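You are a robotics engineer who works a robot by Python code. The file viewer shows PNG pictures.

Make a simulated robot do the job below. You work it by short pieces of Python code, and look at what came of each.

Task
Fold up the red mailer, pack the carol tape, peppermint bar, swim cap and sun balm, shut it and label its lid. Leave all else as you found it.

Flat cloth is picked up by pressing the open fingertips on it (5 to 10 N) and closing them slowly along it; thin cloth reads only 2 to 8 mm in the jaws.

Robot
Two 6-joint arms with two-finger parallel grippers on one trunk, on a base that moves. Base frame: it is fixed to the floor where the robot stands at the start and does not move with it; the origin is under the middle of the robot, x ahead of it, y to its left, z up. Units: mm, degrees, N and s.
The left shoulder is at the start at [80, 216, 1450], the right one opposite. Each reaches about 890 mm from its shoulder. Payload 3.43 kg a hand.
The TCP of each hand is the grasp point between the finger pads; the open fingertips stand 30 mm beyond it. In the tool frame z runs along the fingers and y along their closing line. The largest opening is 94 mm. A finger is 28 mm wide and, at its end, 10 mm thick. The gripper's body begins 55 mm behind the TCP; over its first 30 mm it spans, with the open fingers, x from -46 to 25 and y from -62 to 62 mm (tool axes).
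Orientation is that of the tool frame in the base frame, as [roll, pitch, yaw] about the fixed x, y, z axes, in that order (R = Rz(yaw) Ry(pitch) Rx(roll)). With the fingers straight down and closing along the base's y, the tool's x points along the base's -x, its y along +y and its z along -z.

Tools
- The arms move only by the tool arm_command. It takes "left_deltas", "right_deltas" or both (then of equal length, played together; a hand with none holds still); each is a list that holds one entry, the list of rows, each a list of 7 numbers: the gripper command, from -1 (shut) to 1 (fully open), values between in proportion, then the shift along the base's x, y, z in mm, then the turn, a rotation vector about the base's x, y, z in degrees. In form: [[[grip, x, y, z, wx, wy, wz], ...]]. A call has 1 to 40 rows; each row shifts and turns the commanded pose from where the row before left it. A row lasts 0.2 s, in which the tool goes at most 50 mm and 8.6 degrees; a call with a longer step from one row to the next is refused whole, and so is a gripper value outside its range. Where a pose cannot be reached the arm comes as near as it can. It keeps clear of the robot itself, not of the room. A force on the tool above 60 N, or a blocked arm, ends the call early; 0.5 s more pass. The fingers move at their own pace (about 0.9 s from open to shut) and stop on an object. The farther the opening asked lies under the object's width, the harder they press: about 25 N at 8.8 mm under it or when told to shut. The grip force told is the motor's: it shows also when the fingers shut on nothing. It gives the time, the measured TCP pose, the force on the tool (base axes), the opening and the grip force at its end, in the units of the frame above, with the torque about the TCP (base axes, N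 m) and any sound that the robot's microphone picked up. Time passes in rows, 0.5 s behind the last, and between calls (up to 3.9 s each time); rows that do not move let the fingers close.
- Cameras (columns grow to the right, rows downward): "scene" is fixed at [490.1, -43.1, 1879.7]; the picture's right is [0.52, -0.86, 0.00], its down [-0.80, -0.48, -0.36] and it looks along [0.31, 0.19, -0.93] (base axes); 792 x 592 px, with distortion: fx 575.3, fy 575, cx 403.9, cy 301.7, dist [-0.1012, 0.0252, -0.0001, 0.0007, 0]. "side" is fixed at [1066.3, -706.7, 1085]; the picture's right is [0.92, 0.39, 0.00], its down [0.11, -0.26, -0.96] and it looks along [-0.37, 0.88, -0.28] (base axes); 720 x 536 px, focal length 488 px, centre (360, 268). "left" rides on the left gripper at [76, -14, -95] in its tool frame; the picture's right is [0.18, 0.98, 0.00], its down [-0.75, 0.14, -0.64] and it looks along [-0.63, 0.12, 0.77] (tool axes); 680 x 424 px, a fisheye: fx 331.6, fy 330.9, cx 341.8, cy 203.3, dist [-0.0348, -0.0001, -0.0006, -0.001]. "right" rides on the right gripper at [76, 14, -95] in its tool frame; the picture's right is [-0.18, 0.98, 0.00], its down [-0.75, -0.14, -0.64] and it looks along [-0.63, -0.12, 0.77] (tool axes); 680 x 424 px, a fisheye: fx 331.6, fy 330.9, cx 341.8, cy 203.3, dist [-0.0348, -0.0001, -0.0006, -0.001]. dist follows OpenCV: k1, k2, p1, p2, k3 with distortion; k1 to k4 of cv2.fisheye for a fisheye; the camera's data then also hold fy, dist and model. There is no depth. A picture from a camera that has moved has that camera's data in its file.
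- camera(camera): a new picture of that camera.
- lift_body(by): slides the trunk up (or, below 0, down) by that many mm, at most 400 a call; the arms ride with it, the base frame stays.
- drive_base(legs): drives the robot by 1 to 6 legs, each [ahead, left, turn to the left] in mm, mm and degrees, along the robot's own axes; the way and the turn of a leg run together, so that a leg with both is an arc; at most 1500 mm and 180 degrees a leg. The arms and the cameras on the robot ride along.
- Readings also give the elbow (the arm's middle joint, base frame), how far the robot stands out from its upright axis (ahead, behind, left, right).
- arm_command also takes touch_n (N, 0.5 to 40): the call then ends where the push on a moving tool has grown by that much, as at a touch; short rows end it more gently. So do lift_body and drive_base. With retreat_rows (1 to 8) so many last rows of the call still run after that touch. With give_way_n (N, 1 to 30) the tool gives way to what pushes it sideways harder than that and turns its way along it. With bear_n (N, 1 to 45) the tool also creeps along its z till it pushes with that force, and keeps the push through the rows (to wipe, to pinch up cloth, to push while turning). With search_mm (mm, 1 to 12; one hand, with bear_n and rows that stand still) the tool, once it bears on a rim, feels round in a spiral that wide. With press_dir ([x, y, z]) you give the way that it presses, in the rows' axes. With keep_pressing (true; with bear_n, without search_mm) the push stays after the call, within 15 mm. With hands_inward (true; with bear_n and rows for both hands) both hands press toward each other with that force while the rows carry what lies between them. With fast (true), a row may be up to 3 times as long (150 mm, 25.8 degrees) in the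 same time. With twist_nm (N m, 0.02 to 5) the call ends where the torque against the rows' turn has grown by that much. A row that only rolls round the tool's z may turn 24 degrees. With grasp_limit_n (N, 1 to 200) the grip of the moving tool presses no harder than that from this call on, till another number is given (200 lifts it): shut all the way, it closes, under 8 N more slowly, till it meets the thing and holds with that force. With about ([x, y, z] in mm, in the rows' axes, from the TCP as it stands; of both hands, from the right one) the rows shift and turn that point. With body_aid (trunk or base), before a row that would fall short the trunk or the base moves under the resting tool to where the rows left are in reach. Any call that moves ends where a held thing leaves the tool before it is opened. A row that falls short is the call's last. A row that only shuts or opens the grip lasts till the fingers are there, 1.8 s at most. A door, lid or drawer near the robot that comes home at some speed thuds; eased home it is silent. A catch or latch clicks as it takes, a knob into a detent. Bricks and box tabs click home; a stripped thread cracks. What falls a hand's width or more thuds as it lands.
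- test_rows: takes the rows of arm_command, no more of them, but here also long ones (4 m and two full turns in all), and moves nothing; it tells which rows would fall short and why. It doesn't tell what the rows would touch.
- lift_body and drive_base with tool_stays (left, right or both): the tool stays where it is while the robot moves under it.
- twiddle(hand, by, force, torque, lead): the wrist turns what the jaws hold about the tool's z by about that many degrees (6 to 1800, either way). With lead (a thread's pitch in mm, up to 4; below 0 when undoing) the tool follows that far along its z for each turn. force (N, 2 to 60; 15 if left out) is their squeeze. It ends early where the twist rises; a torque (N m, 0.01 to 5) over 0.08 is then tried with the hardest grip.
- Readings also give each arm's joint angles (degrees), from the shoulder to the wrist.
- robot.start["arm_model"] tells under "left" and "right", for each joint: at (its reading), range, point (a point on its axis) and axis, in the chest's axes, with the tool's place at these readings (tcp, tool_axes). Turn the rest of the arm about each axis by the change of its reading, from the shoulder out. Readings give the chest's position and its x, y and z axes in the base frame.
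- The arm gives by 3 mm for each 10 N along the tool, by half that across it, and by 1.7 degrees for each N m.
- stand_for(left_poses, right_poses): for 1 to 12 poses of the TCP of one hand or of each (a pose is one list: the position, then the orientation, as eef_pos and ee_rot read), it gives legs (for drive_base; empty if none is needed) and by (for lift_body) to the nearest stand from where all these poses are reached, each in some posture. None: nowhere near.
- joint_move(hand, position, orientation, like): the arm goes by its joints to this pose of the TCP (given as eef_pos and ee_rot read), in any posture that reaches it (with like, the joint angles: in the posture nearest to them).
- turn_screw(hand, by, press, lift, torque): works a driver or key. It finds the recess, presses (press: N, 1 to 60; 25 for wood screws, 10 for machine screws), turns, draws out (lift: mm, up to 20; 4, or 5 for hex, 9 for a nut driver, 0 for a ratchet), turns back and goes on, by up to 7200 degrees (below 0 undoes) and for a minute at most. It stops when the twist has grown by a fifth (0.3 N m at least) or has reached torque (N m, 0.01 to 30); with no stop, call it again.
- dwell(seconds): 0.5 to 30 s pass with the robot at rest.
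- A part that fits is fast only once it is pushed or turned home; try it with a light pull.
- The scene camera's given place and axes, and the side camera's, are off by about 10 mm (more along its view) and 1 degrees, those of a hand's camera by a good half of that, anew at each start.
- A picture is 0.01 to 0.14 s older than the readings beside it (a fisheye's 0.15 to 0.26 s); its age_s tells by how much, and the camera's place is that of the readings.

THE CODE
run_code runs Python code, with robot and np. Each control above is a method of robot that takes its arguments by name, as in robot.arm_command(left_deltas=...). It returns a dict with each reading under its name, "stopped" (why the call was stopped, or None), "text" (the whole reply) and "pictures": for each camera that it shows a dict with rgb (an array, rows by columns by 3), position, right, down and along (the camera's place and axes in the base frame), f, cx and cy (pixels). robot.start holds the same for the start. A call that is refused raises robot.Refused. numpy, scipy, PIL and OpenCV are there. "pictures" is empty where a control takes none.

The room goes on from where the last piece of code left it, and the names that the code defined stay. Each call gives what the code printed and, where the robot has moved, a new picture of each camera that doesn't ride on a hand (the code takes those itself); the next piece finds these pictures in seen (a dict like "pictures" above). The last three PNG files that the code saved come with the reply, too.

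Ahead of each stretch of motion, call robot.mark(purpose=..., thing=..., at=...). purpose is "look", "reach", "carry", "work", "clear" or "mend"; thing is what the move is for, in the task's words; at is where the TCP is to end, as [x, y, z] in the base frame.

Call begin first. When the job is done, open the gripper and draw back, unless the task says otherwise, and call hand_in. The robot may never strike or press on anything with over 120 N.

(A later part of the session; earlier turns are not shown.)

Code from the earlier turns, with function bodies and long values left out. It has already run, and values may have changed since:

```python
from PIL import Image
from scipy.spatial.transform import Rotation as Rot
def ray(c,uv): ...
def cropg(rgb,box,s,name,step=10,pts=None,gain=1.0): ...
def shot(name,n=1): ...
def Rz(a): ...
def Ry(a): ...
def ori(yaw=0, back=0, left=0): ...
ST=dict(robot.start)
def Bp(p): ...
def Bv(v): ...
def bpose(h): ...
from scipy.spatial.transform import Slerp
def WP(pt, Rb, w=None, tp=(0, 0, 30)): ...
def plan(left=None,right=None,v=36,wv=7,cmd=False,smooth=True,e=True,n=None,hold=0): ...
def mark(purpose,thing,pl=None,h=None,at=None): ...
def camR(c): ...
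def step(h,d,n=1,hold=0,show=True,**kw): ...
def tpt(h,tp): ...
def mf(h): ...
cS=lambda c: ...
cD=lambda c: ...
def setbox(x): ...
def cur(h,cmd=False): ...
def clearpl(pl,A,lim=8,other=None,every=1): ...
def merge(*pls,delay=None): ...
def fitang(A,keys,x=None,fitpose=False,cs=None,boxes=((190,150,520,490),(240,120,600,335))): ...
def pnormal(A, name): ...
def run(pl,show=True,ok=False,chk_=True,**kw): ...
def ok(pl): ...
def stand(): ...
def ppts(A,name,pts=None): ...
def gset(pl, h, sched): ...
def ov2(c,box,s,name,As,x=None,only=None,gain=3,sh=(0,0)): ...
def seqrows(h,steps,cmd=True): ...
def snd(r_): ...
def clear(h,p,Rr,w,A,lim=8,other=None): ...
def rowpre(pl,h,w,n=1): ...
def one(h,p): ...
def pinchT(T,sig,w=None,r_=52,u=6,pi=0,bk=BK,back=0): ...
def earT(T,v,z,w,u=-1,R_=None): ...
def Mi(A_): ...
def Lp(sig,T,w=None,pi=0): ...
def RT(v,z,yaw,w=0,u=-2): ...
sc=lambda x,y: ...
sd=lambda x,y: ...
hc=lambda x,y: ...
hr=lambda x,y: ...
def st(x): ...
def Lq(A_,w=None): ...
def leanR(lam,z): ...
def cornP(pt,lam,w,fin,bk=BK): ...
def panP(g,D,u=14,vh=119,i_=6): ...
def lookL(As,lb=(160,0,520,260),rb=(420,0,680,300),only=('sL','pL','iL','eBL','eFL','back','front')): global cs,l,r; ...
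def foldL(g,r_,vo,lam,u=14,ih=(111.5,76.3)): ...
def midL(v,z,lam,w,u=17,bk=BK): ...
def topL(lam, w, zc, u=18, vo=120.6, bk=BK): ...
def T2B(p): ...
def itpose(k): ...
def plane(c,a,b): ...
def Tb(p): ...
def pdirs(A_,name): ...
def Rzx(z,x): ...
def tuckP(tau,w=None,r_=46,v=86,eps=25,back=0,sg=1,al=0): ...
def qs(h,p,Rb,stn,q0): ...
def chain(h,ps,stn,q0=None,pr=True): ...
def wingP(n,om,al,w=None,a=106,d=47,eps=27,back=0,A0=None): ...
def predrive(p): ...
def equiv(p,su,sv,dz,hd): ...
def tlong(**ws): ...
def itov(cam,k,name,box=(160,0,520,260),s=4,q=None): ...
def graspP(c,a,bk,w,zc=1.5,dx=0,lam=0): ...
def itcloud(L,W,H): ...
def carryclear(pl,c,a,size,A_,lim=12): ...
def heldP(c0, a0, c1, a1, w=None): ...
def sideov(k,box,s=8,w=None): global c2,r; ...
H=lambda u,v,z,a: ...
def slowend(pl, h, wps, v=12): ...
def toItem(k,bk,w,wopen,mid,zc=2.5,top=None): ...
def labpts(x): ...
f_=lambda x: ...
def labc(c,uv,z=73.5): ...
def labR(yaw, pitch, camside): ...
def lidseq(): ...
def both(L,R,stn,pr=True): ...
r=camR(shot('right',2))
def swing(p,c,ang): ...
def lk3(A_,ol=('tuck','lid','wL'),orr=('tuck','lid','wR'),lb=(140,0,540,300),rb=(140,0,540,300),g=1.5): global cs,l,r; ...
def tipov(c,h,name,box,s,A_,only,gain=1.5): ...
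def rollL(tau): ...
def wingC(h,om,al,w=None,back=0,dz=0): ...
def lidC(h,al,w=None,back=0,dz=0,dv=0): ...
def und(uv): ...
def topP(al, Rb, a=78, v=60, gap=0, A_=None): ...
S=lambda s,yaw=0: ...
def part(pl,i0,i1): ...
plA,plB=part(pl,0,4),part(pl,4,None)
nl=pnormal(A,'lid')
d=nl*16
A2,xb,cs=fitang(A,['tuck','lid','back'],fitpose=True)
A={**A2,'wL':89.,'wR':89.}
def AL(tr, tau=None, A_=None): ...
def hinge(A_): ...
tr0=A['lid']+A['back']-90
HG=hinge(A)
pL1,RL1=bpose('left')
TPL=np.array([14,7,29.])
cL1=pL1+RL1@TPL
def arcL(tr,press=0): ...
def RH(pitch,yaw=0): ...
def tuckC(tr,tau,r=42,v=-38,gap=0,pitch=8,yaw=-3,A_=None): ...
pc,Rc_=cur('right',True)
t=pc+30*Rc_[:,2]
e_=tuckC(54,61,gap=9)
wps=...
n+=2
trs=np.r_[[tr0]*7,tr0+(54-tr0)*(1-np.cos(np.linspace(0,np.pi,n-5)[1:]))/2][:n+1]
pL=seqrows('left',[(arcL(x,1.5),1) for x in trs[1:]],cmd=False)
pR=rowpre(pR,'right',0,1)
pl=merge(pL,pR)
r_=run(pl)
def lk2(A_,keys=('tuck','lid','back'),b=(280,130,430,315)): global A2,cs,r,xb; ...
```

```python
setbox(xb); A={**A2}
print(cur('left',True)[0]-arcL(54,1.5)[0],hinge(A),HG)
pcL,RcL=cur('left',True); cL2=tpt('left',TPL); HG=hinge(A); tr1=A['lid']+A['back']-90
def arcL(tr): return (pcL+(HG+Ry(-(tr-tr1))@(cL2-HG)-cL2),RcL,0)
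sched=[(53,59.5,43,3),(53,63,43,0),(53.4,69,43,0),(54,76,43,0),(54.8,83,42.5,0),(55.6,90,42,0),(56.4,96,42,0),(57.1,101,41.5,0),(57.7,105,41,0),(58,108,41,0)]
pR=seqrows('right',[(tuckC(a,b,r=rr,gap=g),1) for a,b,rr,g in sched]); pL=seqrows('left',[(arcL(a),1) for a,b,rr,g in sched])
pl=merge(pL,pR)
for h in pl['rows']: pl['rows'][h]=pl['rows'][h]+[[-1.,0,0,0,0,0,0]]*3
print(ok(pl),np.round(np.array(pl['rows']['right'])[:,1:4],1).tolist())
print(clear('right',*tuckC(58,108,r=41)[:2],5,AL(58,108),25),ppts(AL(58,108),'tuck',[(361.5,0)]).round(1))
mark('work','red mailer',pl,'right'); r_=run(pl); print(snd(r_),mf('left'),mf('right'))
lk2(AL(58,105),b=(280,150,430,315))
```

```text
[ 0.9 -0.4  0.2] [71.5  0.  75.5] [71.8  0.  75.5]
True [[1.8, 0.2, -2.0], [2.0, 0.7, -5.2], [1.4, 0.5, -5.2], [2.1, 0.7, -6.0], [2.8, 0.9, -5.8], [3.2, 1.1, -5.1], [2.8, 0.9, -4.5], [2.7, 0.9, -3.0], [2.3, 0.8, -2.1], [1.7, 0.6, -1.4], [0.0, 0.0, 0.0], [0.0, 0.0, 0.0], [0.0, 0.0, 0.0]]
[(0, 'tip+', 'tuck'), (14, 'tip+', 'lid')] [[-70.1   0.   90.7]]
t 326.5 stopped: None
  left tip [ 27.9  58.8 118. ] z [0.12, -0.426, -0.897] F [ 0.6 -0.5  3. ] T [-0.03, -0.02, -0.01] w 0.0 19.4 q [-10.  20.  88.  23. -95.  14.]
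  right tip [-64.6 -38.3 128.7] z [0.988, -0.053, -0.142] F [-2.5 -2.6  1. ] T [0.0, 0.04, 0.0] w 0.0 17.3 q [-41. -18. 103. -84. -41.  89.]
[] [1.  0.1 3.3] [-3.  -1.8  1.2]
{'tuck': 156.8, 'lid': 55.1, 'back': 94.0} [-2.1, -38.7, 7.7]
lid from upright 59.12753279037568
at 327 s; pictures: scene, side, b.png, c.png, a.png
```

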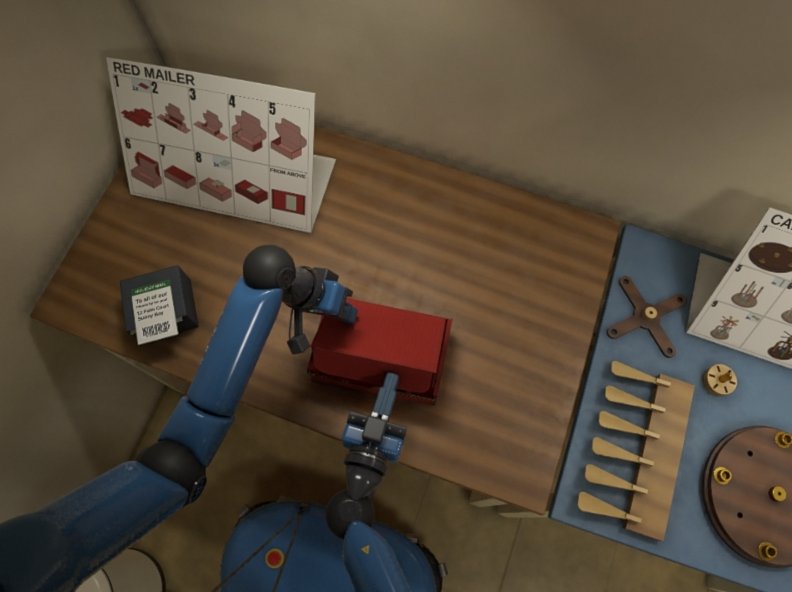

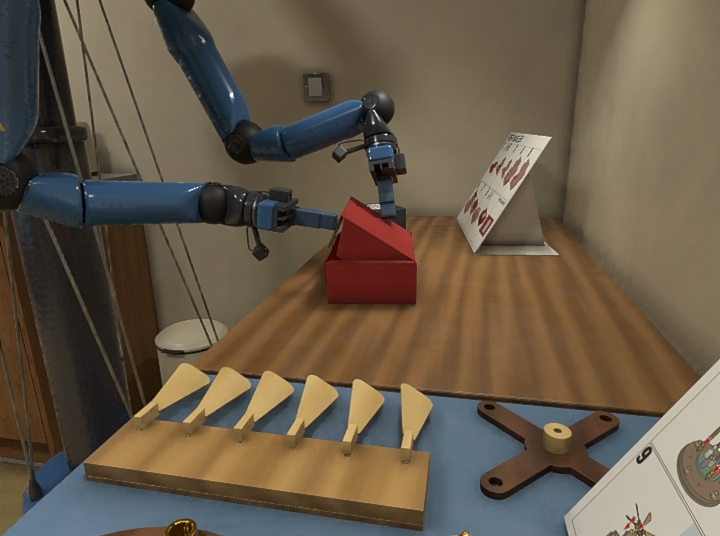

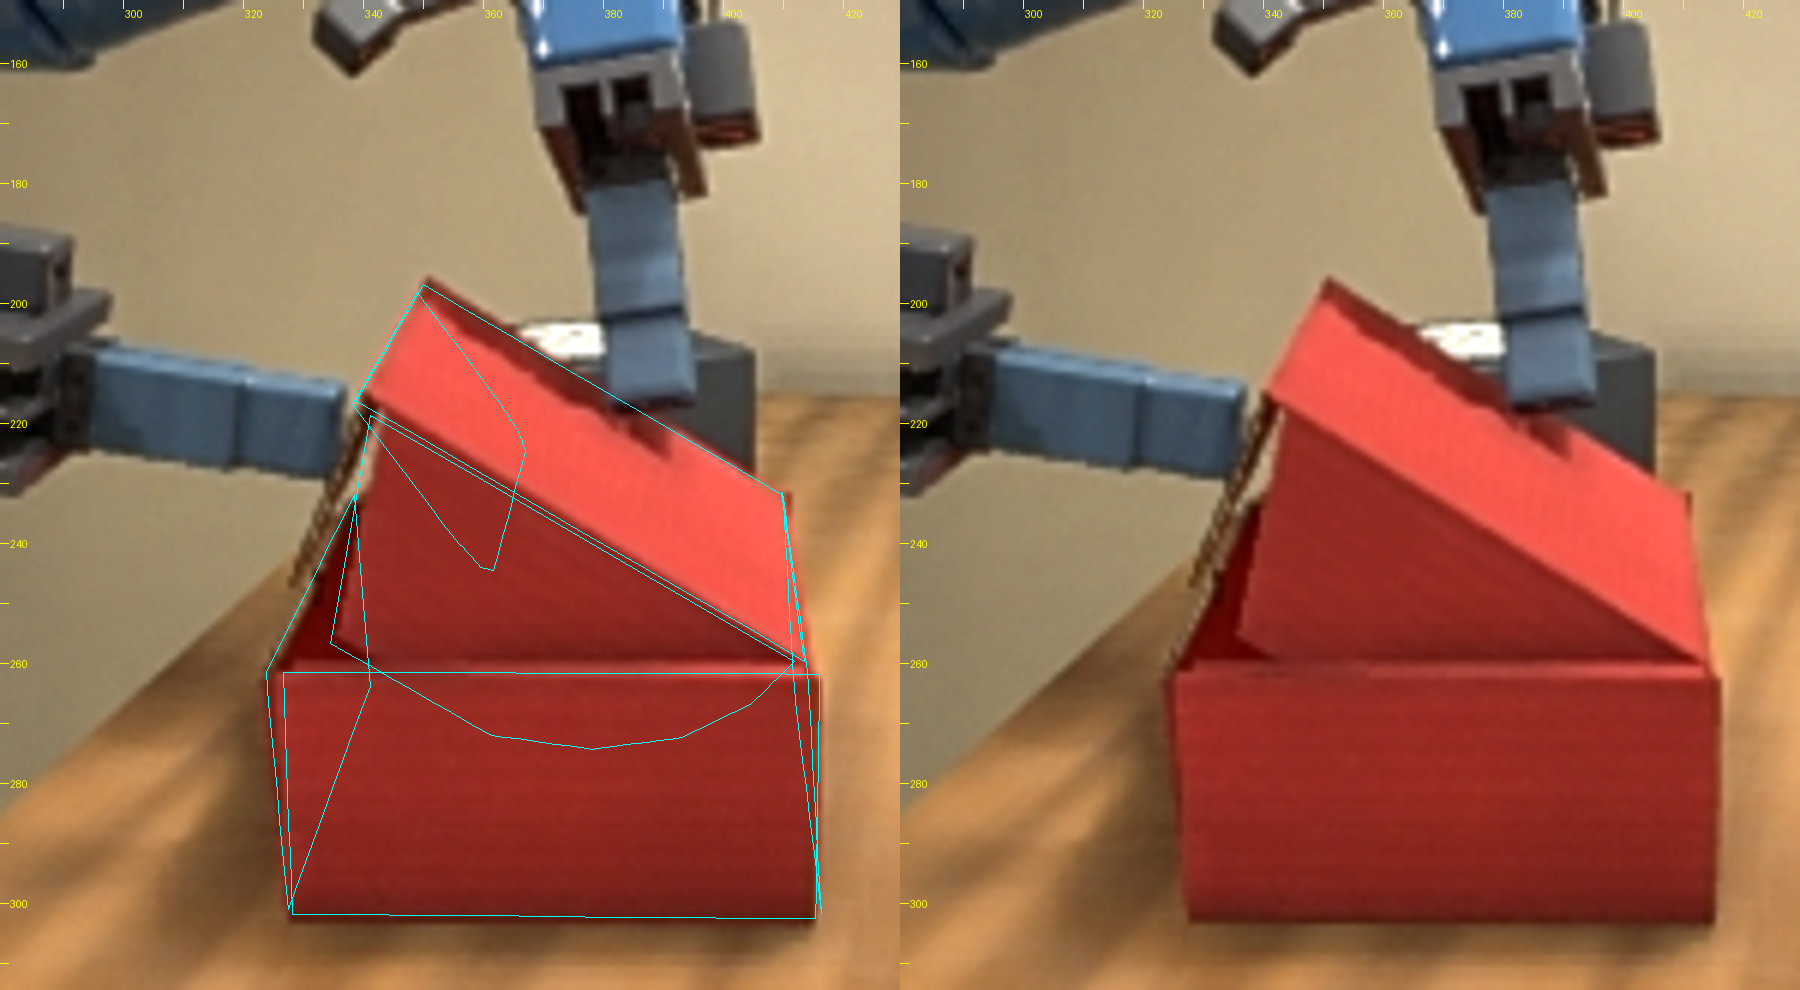

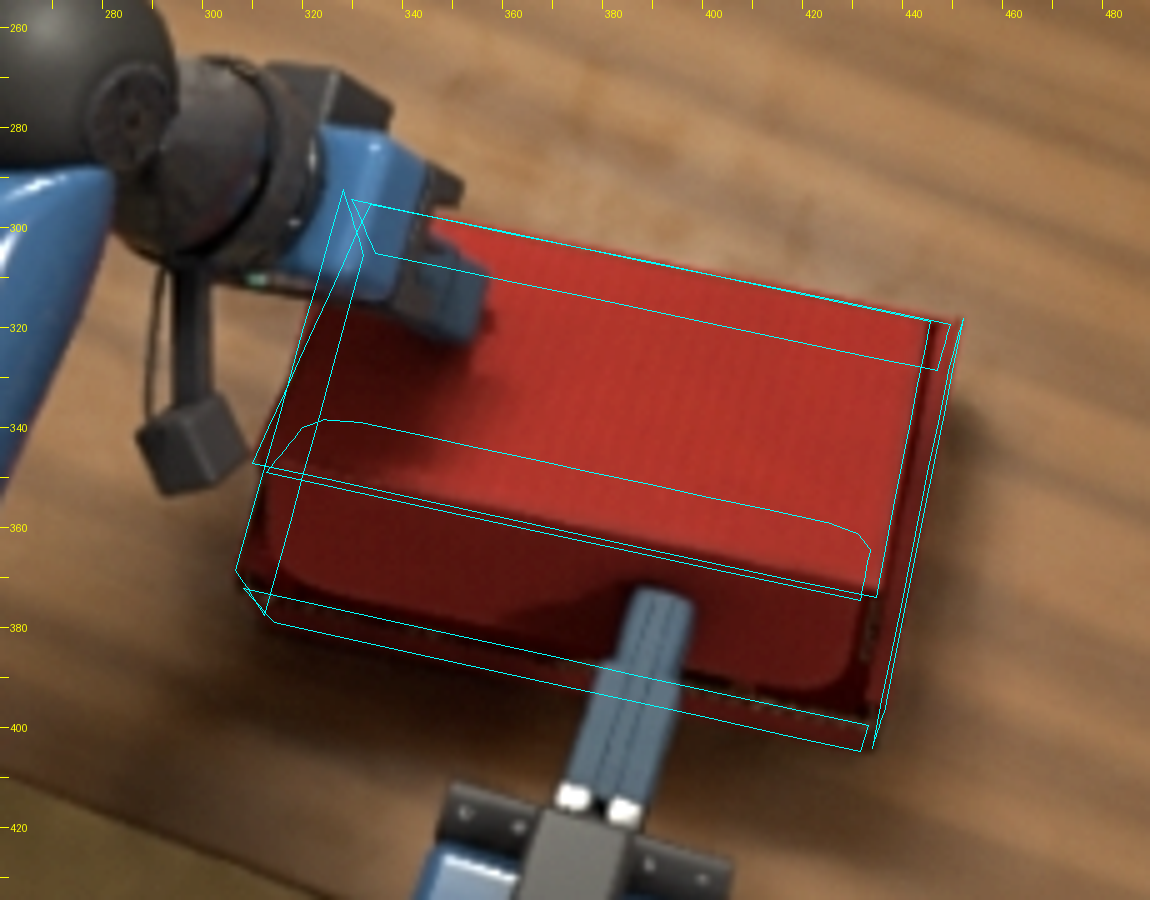

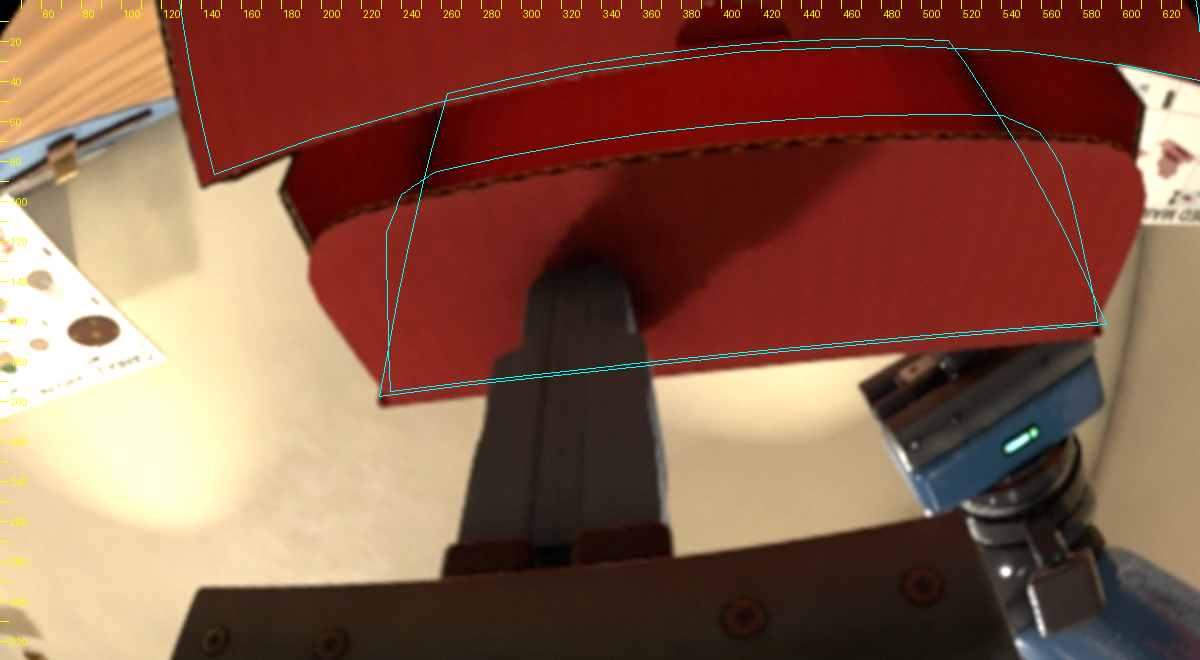

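```python
A2,xb,cs=fitang({**A2,'tuck':101.},['lid','back'],fitpose=True); setbox(xb); A={**A2}
c2=cD(shot('side',5)); ov2(c2,(312,200,362,275),14,'b.png',[{**A,'tuck':t_} for t_ in(96,101,106)],None,('tuck','front'),gain=1.7); a=np.array(Image.open('b.png')); Image.fromarray(np.hstack([a,np.array(cropg(c2['rgb'],(312,200,362,275),14,'b.png',gain=1.7,step=5))])).save('b.png')
ov2(r,(110,0,640,220),3.5,'a.png',[{**A,'tuck':t_} for t_ in(96,101,106)],None,('tuck','front'),gain=1.8,sh=(-3,4))
c1=cS(shot('scene',4)); ov2(c1,(295,335,445,420),12,'c.png',[{**A,'tuck':t_} for t_ in(96,101,106)],None,('tuck','front'),gain=2.5)
def onv(c,uv,v):
    o=Bp(c['position']); d=Bv(ray(c,uv)[0]); return o+d*(v-o[1])/d[1]
print(onv(c2,(341.5,215.5),-103),onv(c2,(329.5,247),-90),onv(c2,(324.5,261),-115.5),tpt('right',(14,0,30)),hinge(A))
```

```text
{'lid': 54.2, 'back': 93.8} [-2.6, -38.6, 8.3]
[ -50.7 -103.   152.6] [-74.7 -90.   94.3] [ -80.9 -115.5   76. ] [-69.6 -37.1 114.9] [71.6  0.  75.5]
at 327 s; pictures: b.png, a.png, c.png
```

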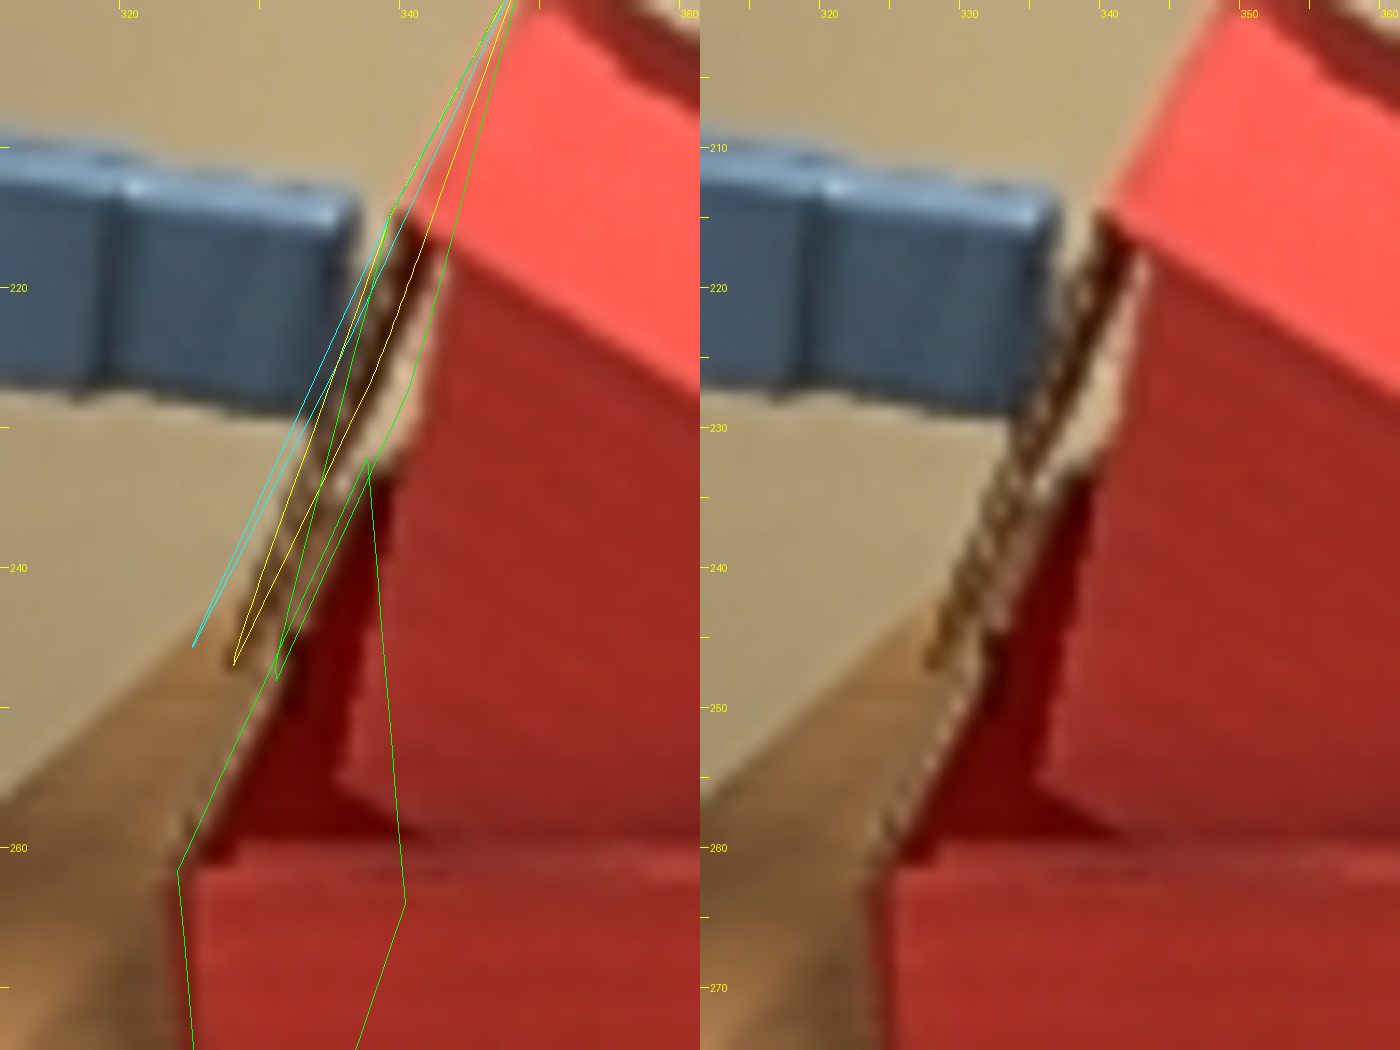

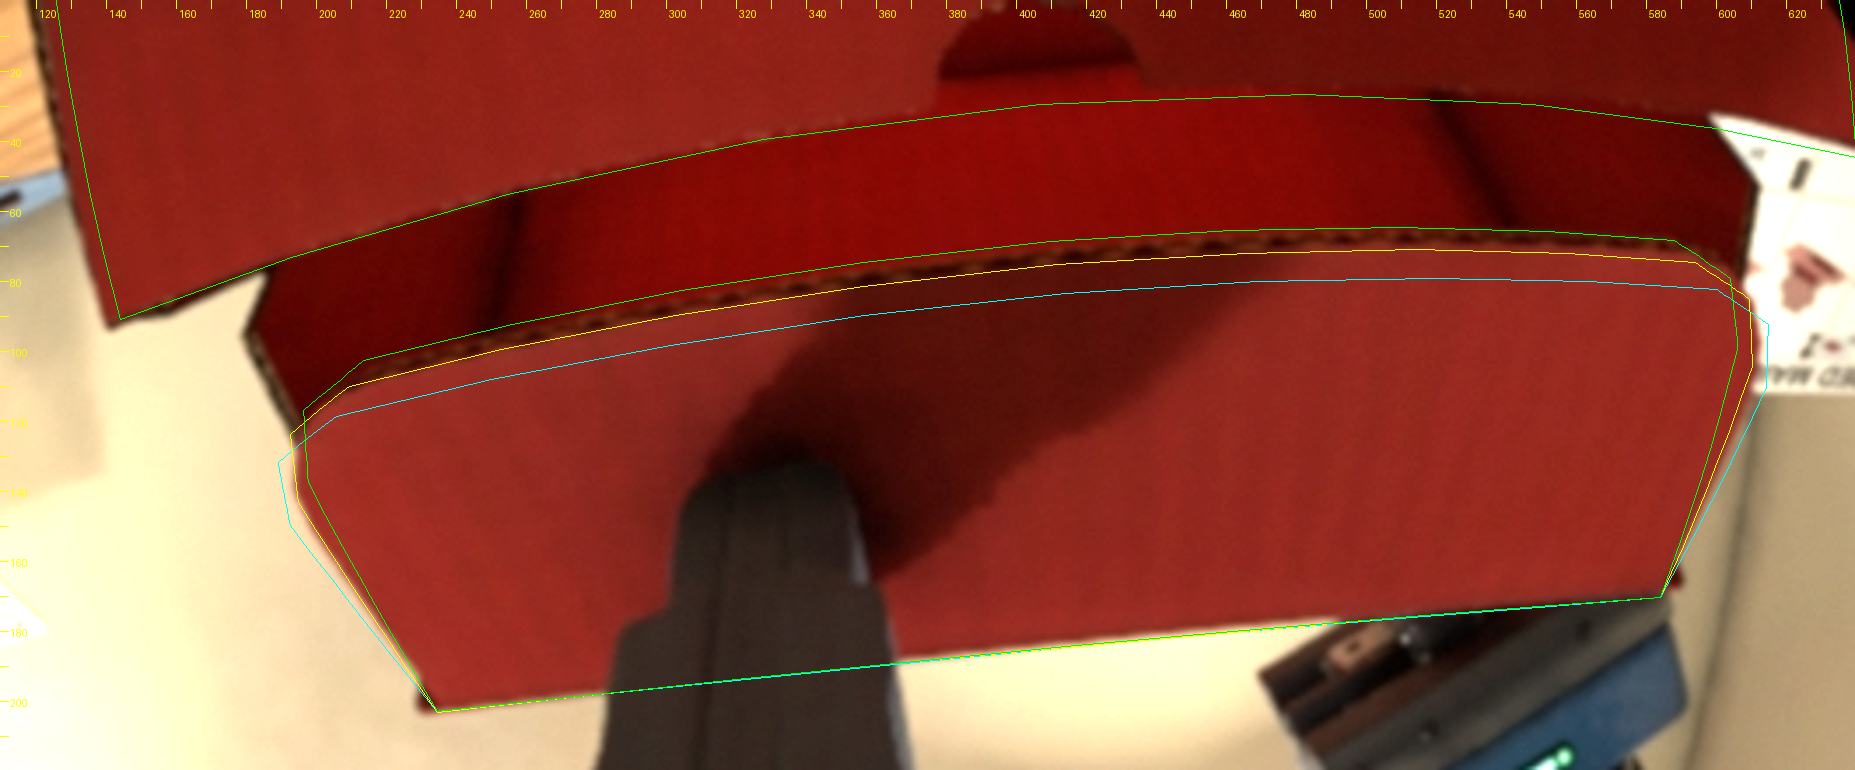

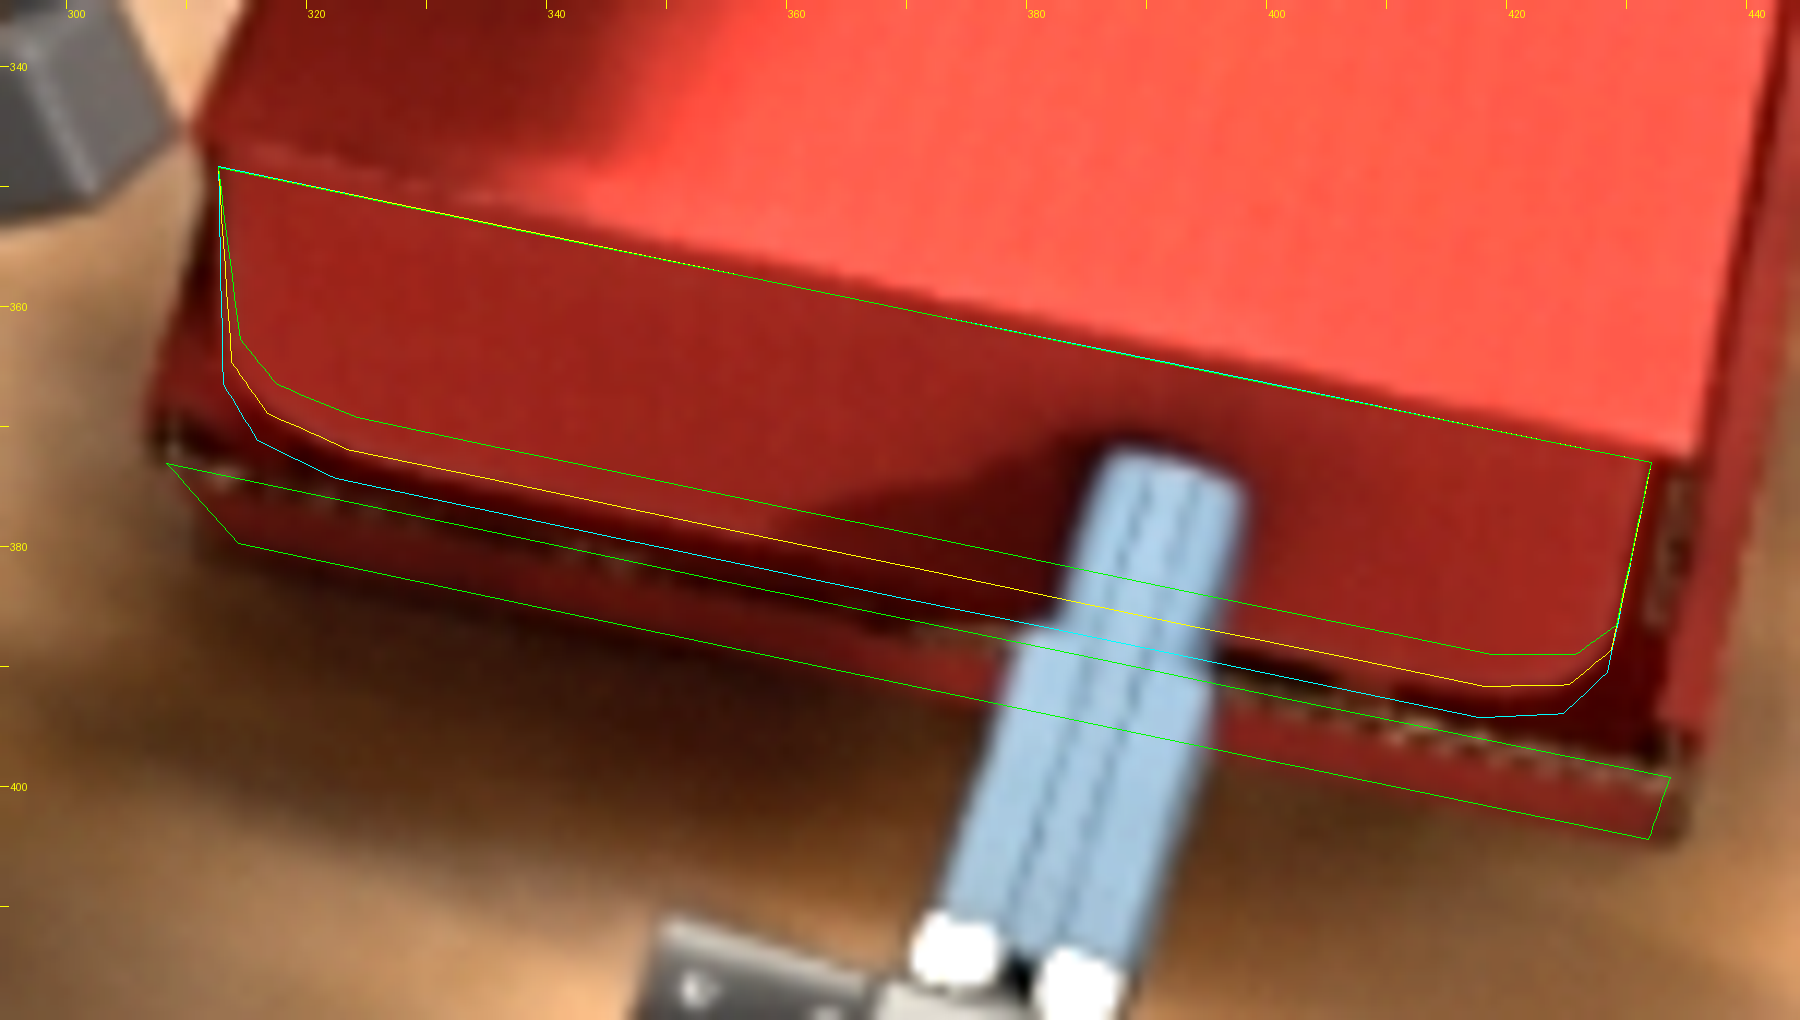

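```python
A={**A,'tuck':101.5}; tr1=A['lid']+A['back']-90; pcL,RcL=cur('left',True); cL2=tpt('left',TPL); HG=hinge(A); pcR,RcR=cur('right',True); ref=tuckC(tr1,101.5,r=41)[0]
sched=[(58.5,103,.3),(59.6,104.5,.8),(61.2,105.5,1.2),(63,106,1.5),(65,105.5,1.5),(67,104,1.5),(69,102,1.5),(70.4,100.6,1.5),(71,100,1.5)]
pR=seqrows('right',[((pcR+tuckC(a,b,r=41)[0]-ref+(e_,0,0),RcR,0),1) for a,b,e_ in sched]); pL=seqrows('left',[(arcL(a),1) for a,b,e_ in sched]); pl=merge(pL,pR)
for h in pl['rows']: pl['rows'][h]=pl['rows'][h]+[[-1.,0,0,0,0,0,0]]*2
print(ok(pl),np.round(pl['sm']['right'][0]-pcR,1).tolist()); print(clear('right',pl['sm']['right'][0][-1]+bpose('right')[0]-pcR,RcR,5,AL(71,100),25))
mark('work','red mailer',pl,'right'); r_=run(pl,touch_n=12); print(snd(r_),mf('left'),mf('right'))
lk2(AL(71,100),keys=('lid','back'),b=(280,150,430,315))
```

```text
True [[0.0, 0.0, 0.0], [1.0, 0.0, -1.6], [1.7, 0.0, -4.7], [1.9, 0.0, -8.9], [1.6, 0.0, -13.4], [0.4, 0.0, -18.3], [-1.3, 0.0, -23.0], [-3.3, 0.0, -27.8], [-4.5, 0.0, -31.1], [-5.0, 0.0, -32.6]]
[(-3, 'tip+', 'tuck'), (7, 'tip-', 'front'), (13, 'tip+', 'lid'), (17, 'cam', 'table')]
t 328.9 stopped: None
  left tip [ 20.1  56.3 104. ] z [0.108, -0.433, -0.895] F [1.4 0.3 2.6] T [-0.0, -0.04, 0.02] w 0.0 19.6 q [-10.  19.  88.  23. -94.  14.]
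  right tip [-71.4 -36.8  96.2] z [0.988, -0.061, -0.143] F [-2.7 -0.7  0.8] T [0.03, 0.02, 0.01] w 0.0 17.2 q [-41. -18.  96. -91. -40.  99.]
[] [ 2.2 -0.4  2.9] [-3.1 -0.2  0.6]
{'lid': 68.7, 'back': 93.9} [-2.1, -38.5, 7.7]
lid from upright 72.6477911629571
at 329 s; pictures: scene, side, b.png, c.png, a.png
```

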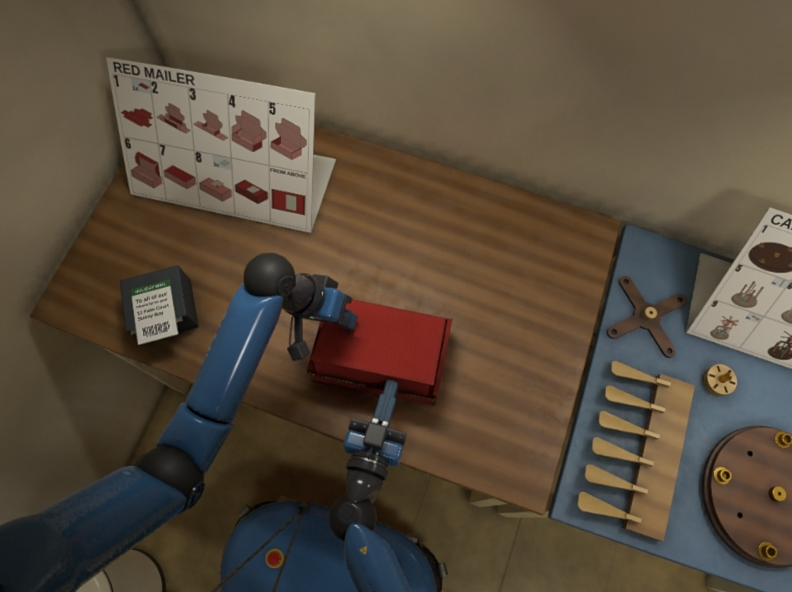

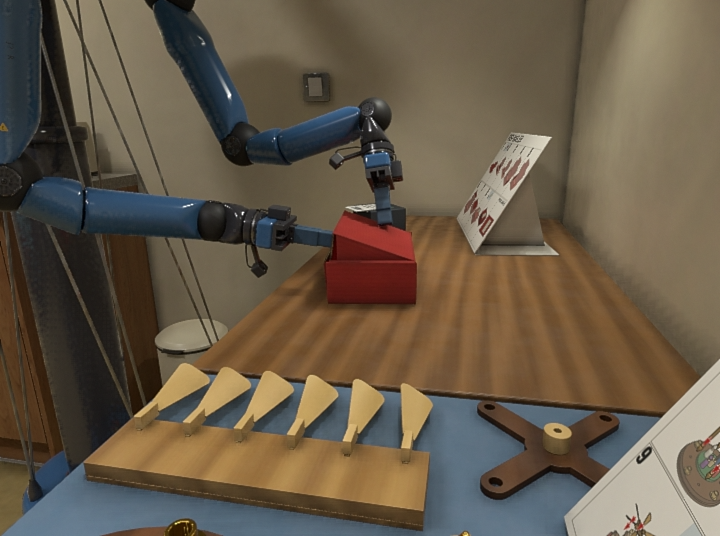

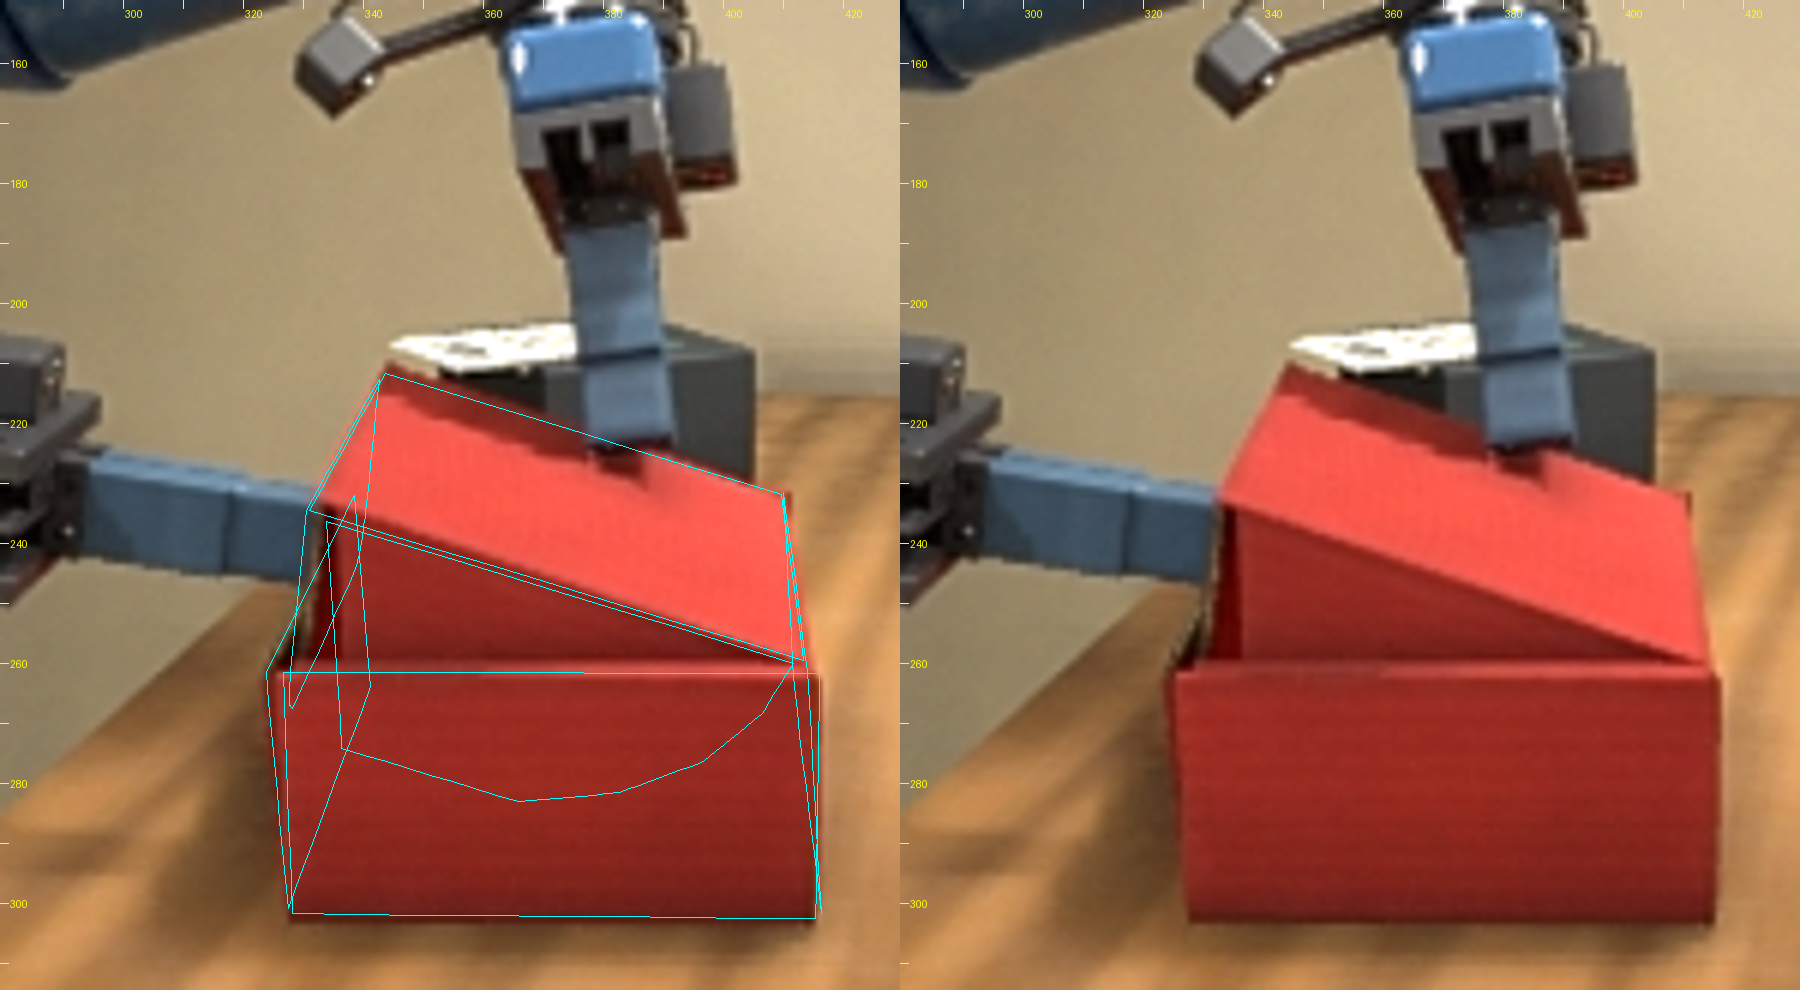

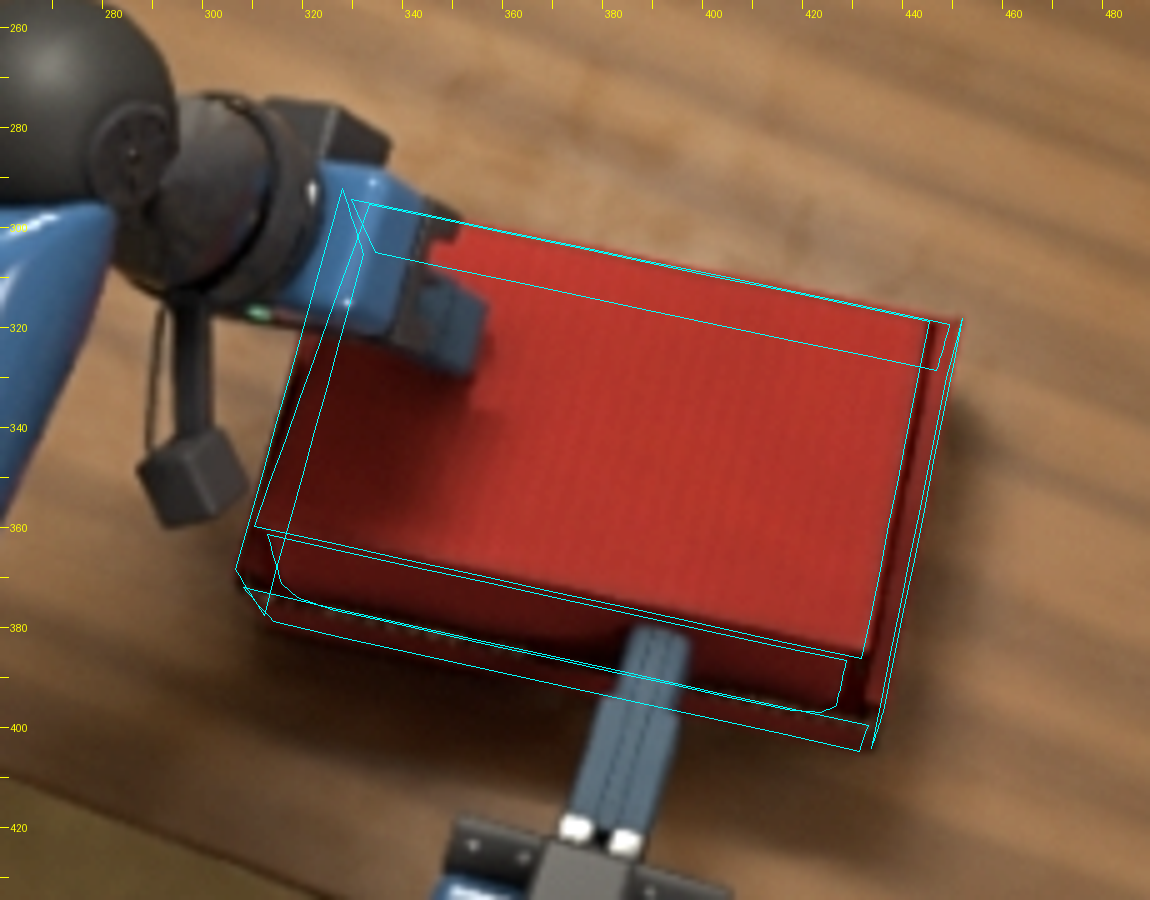

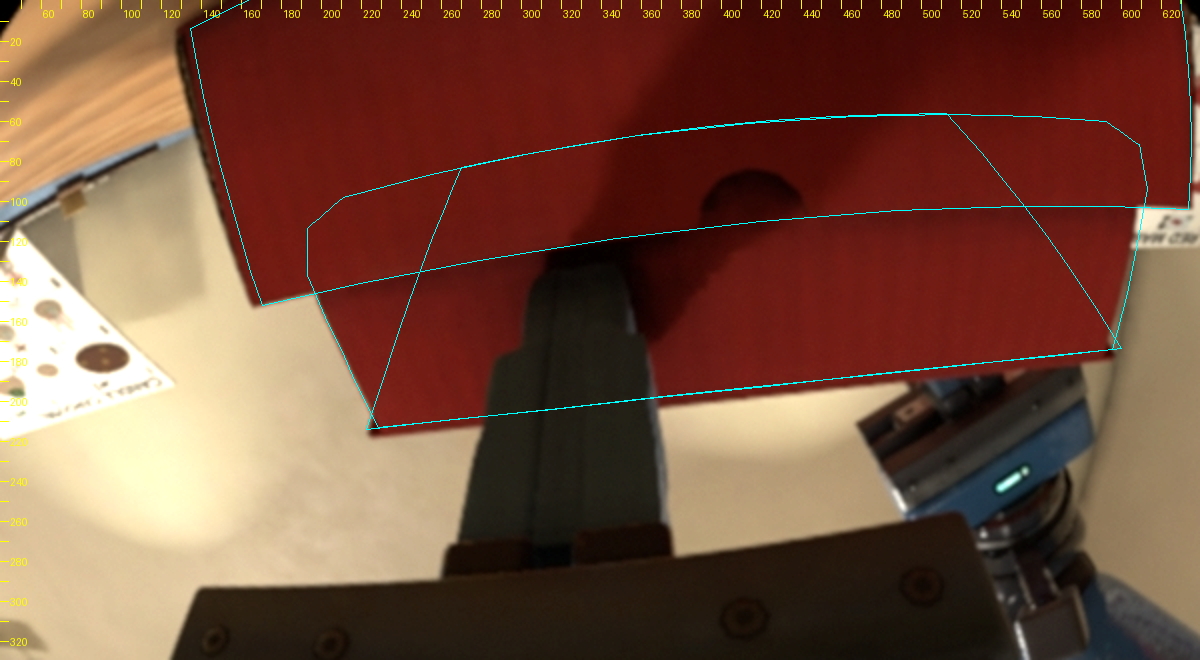

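```python
pcR,RcR=cur('right',True); t=pcR+30*RcR[:,2]
Rwait=ori(0,12,-28); sl=Slerp([0,1],Rot.from_matrix([RcR,Rwait])); S=lambda s,yaw=0:Rz(yaw)@sl(s).as_matrix()
wps=[WP(t+(-20,-2,6),S(.06)),WP((-98,-70,118),S(.25,-4)),WP((-65,-125,135),S(.6,-4)),WP((5,-150,128),Rwait)]
pR=plan(right=wps,v=34,wv=7.3,cmd=True); n=len(pR['rows']['right'])
trs=np.r_[71,71,71+(91.5-71)*(1-np.cos(np.linspace(0,np.pi,10)[1:]))/2]; trs=np.r_[trs,[91.5]*(n-len(trs))]
pL=seqrows('left',[(arcL(a),1) for a in trs]); pl=merge(pL,pR)
for h in pl['rows']: pl['rows'][h]=pl['rows'][h]+[[-1.,0,0,0,0,0,0]]*2
print(n,ok(pl),np.round(pl['sm']['left'][0][-1]-pl['sm']['left'][0][0],1)); clearpl(dict(sm={'right':pl['sm']['right']}),lambda i:AL(trs[max(i-1,0)],95),20)
chain('right',list(zip(*pl['sm']['right'][:2])),(*stand(),0));
```

```text
13 True [ -4.4   0.  -24.4]
right 0 [-72. -37.  96.] [(-5, 'tip+', 'tuck'), (7, 'tip-', 'front'), (14, 'tip+', 'lid'), (16, 'cam', 'table')]
right 1 [-88. -38. 100.] [(10, 'tip+', 'tuck'), (12, 'tip+', 'front'), (19, 'tip+', 'lid')]
right 2 [-95. -48. 108.] [(20, 'tip+', 'tuck')]
   right [-39, -20, 97, -92, -43, 100] [-41, -23, 102, -86, -43, 95] [-37, -26, 110, -70, -40, 81] [-31, -28, 117, -51, -38, 63] [-22, -28, 122, -27, -38, 40] [-11, -26, 126, -5, -45, 18] [-3, -22, 127, 8, -56, 5] [4, -16, 126, 16, -68, 0] [8, -11, 123, 20, -78, -3] [11, -4, 119, 24, -87, -5] [12, 2, 113, 27, -94, -6] [13, 9, 105, 29, -100, -6] [14, 14, 98, 31, -103, -7] [14, 16, 96, 31, -105, -7]
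at 329 s; pictures: scene, side
```

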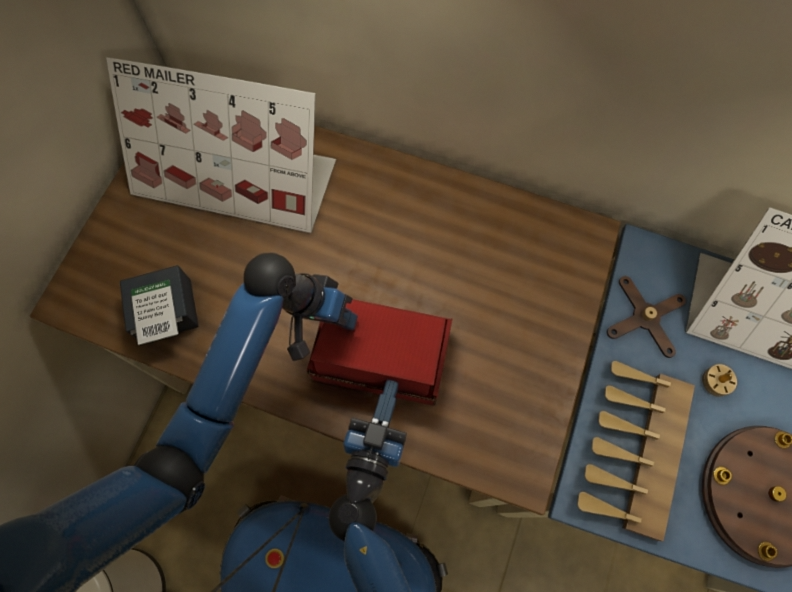

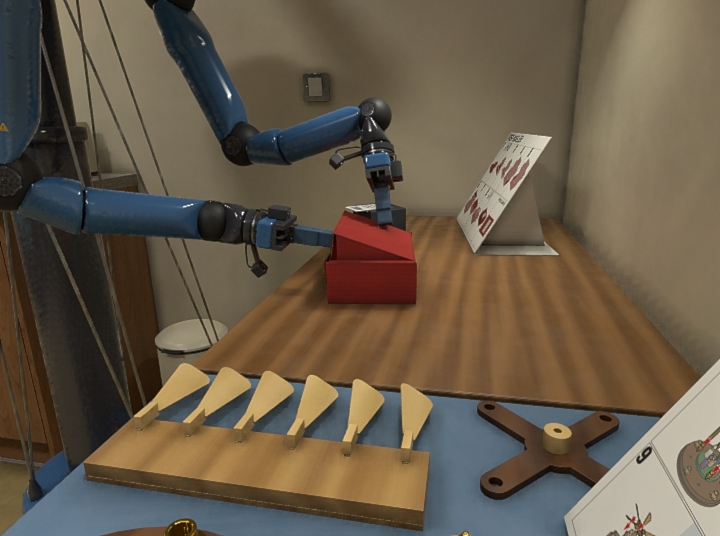

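```python
mark('work','red mailer',pl,'left'); r_=run(pl); print(snd(r_),mf('left'),mf('right'),tpt('left',TPL))
lk2(AL(90,90),keys=('lid','back','front'),b=(290,190,440,315))
```

```text
t 332.2 stopped: None
  left tip [17.2 58.6 79.6] z [0.104, -0.433, -0.896] F [0.7 0.2 3.3] T [-0.03, -0.03, -0.02] w 0.0 19.3 q [-10.  18.  85.  23. -90.  12.]
  right tip [   5.7 -150.5  128.5] z [0.181, 0.478, -0.86] F [ 0.3 -0.3 -0.3] T [-0.0, -0.01, 0.01] w 0.0 17.3 q [   9.   18.   92.   31. -103.   -7.]
[] [ 0.7 -0.3  3.4] [-0.1  0.1  0.1] [ 3.9 66.  75.6]
{'lid': 91.6, 'back': 92.9, 'front': 90.6} [-4.0, -39.1, 7.9]
lid from upright 94.51191858997936
at 332 s; pictures: scene, side, b.png, c.png, a.png
```

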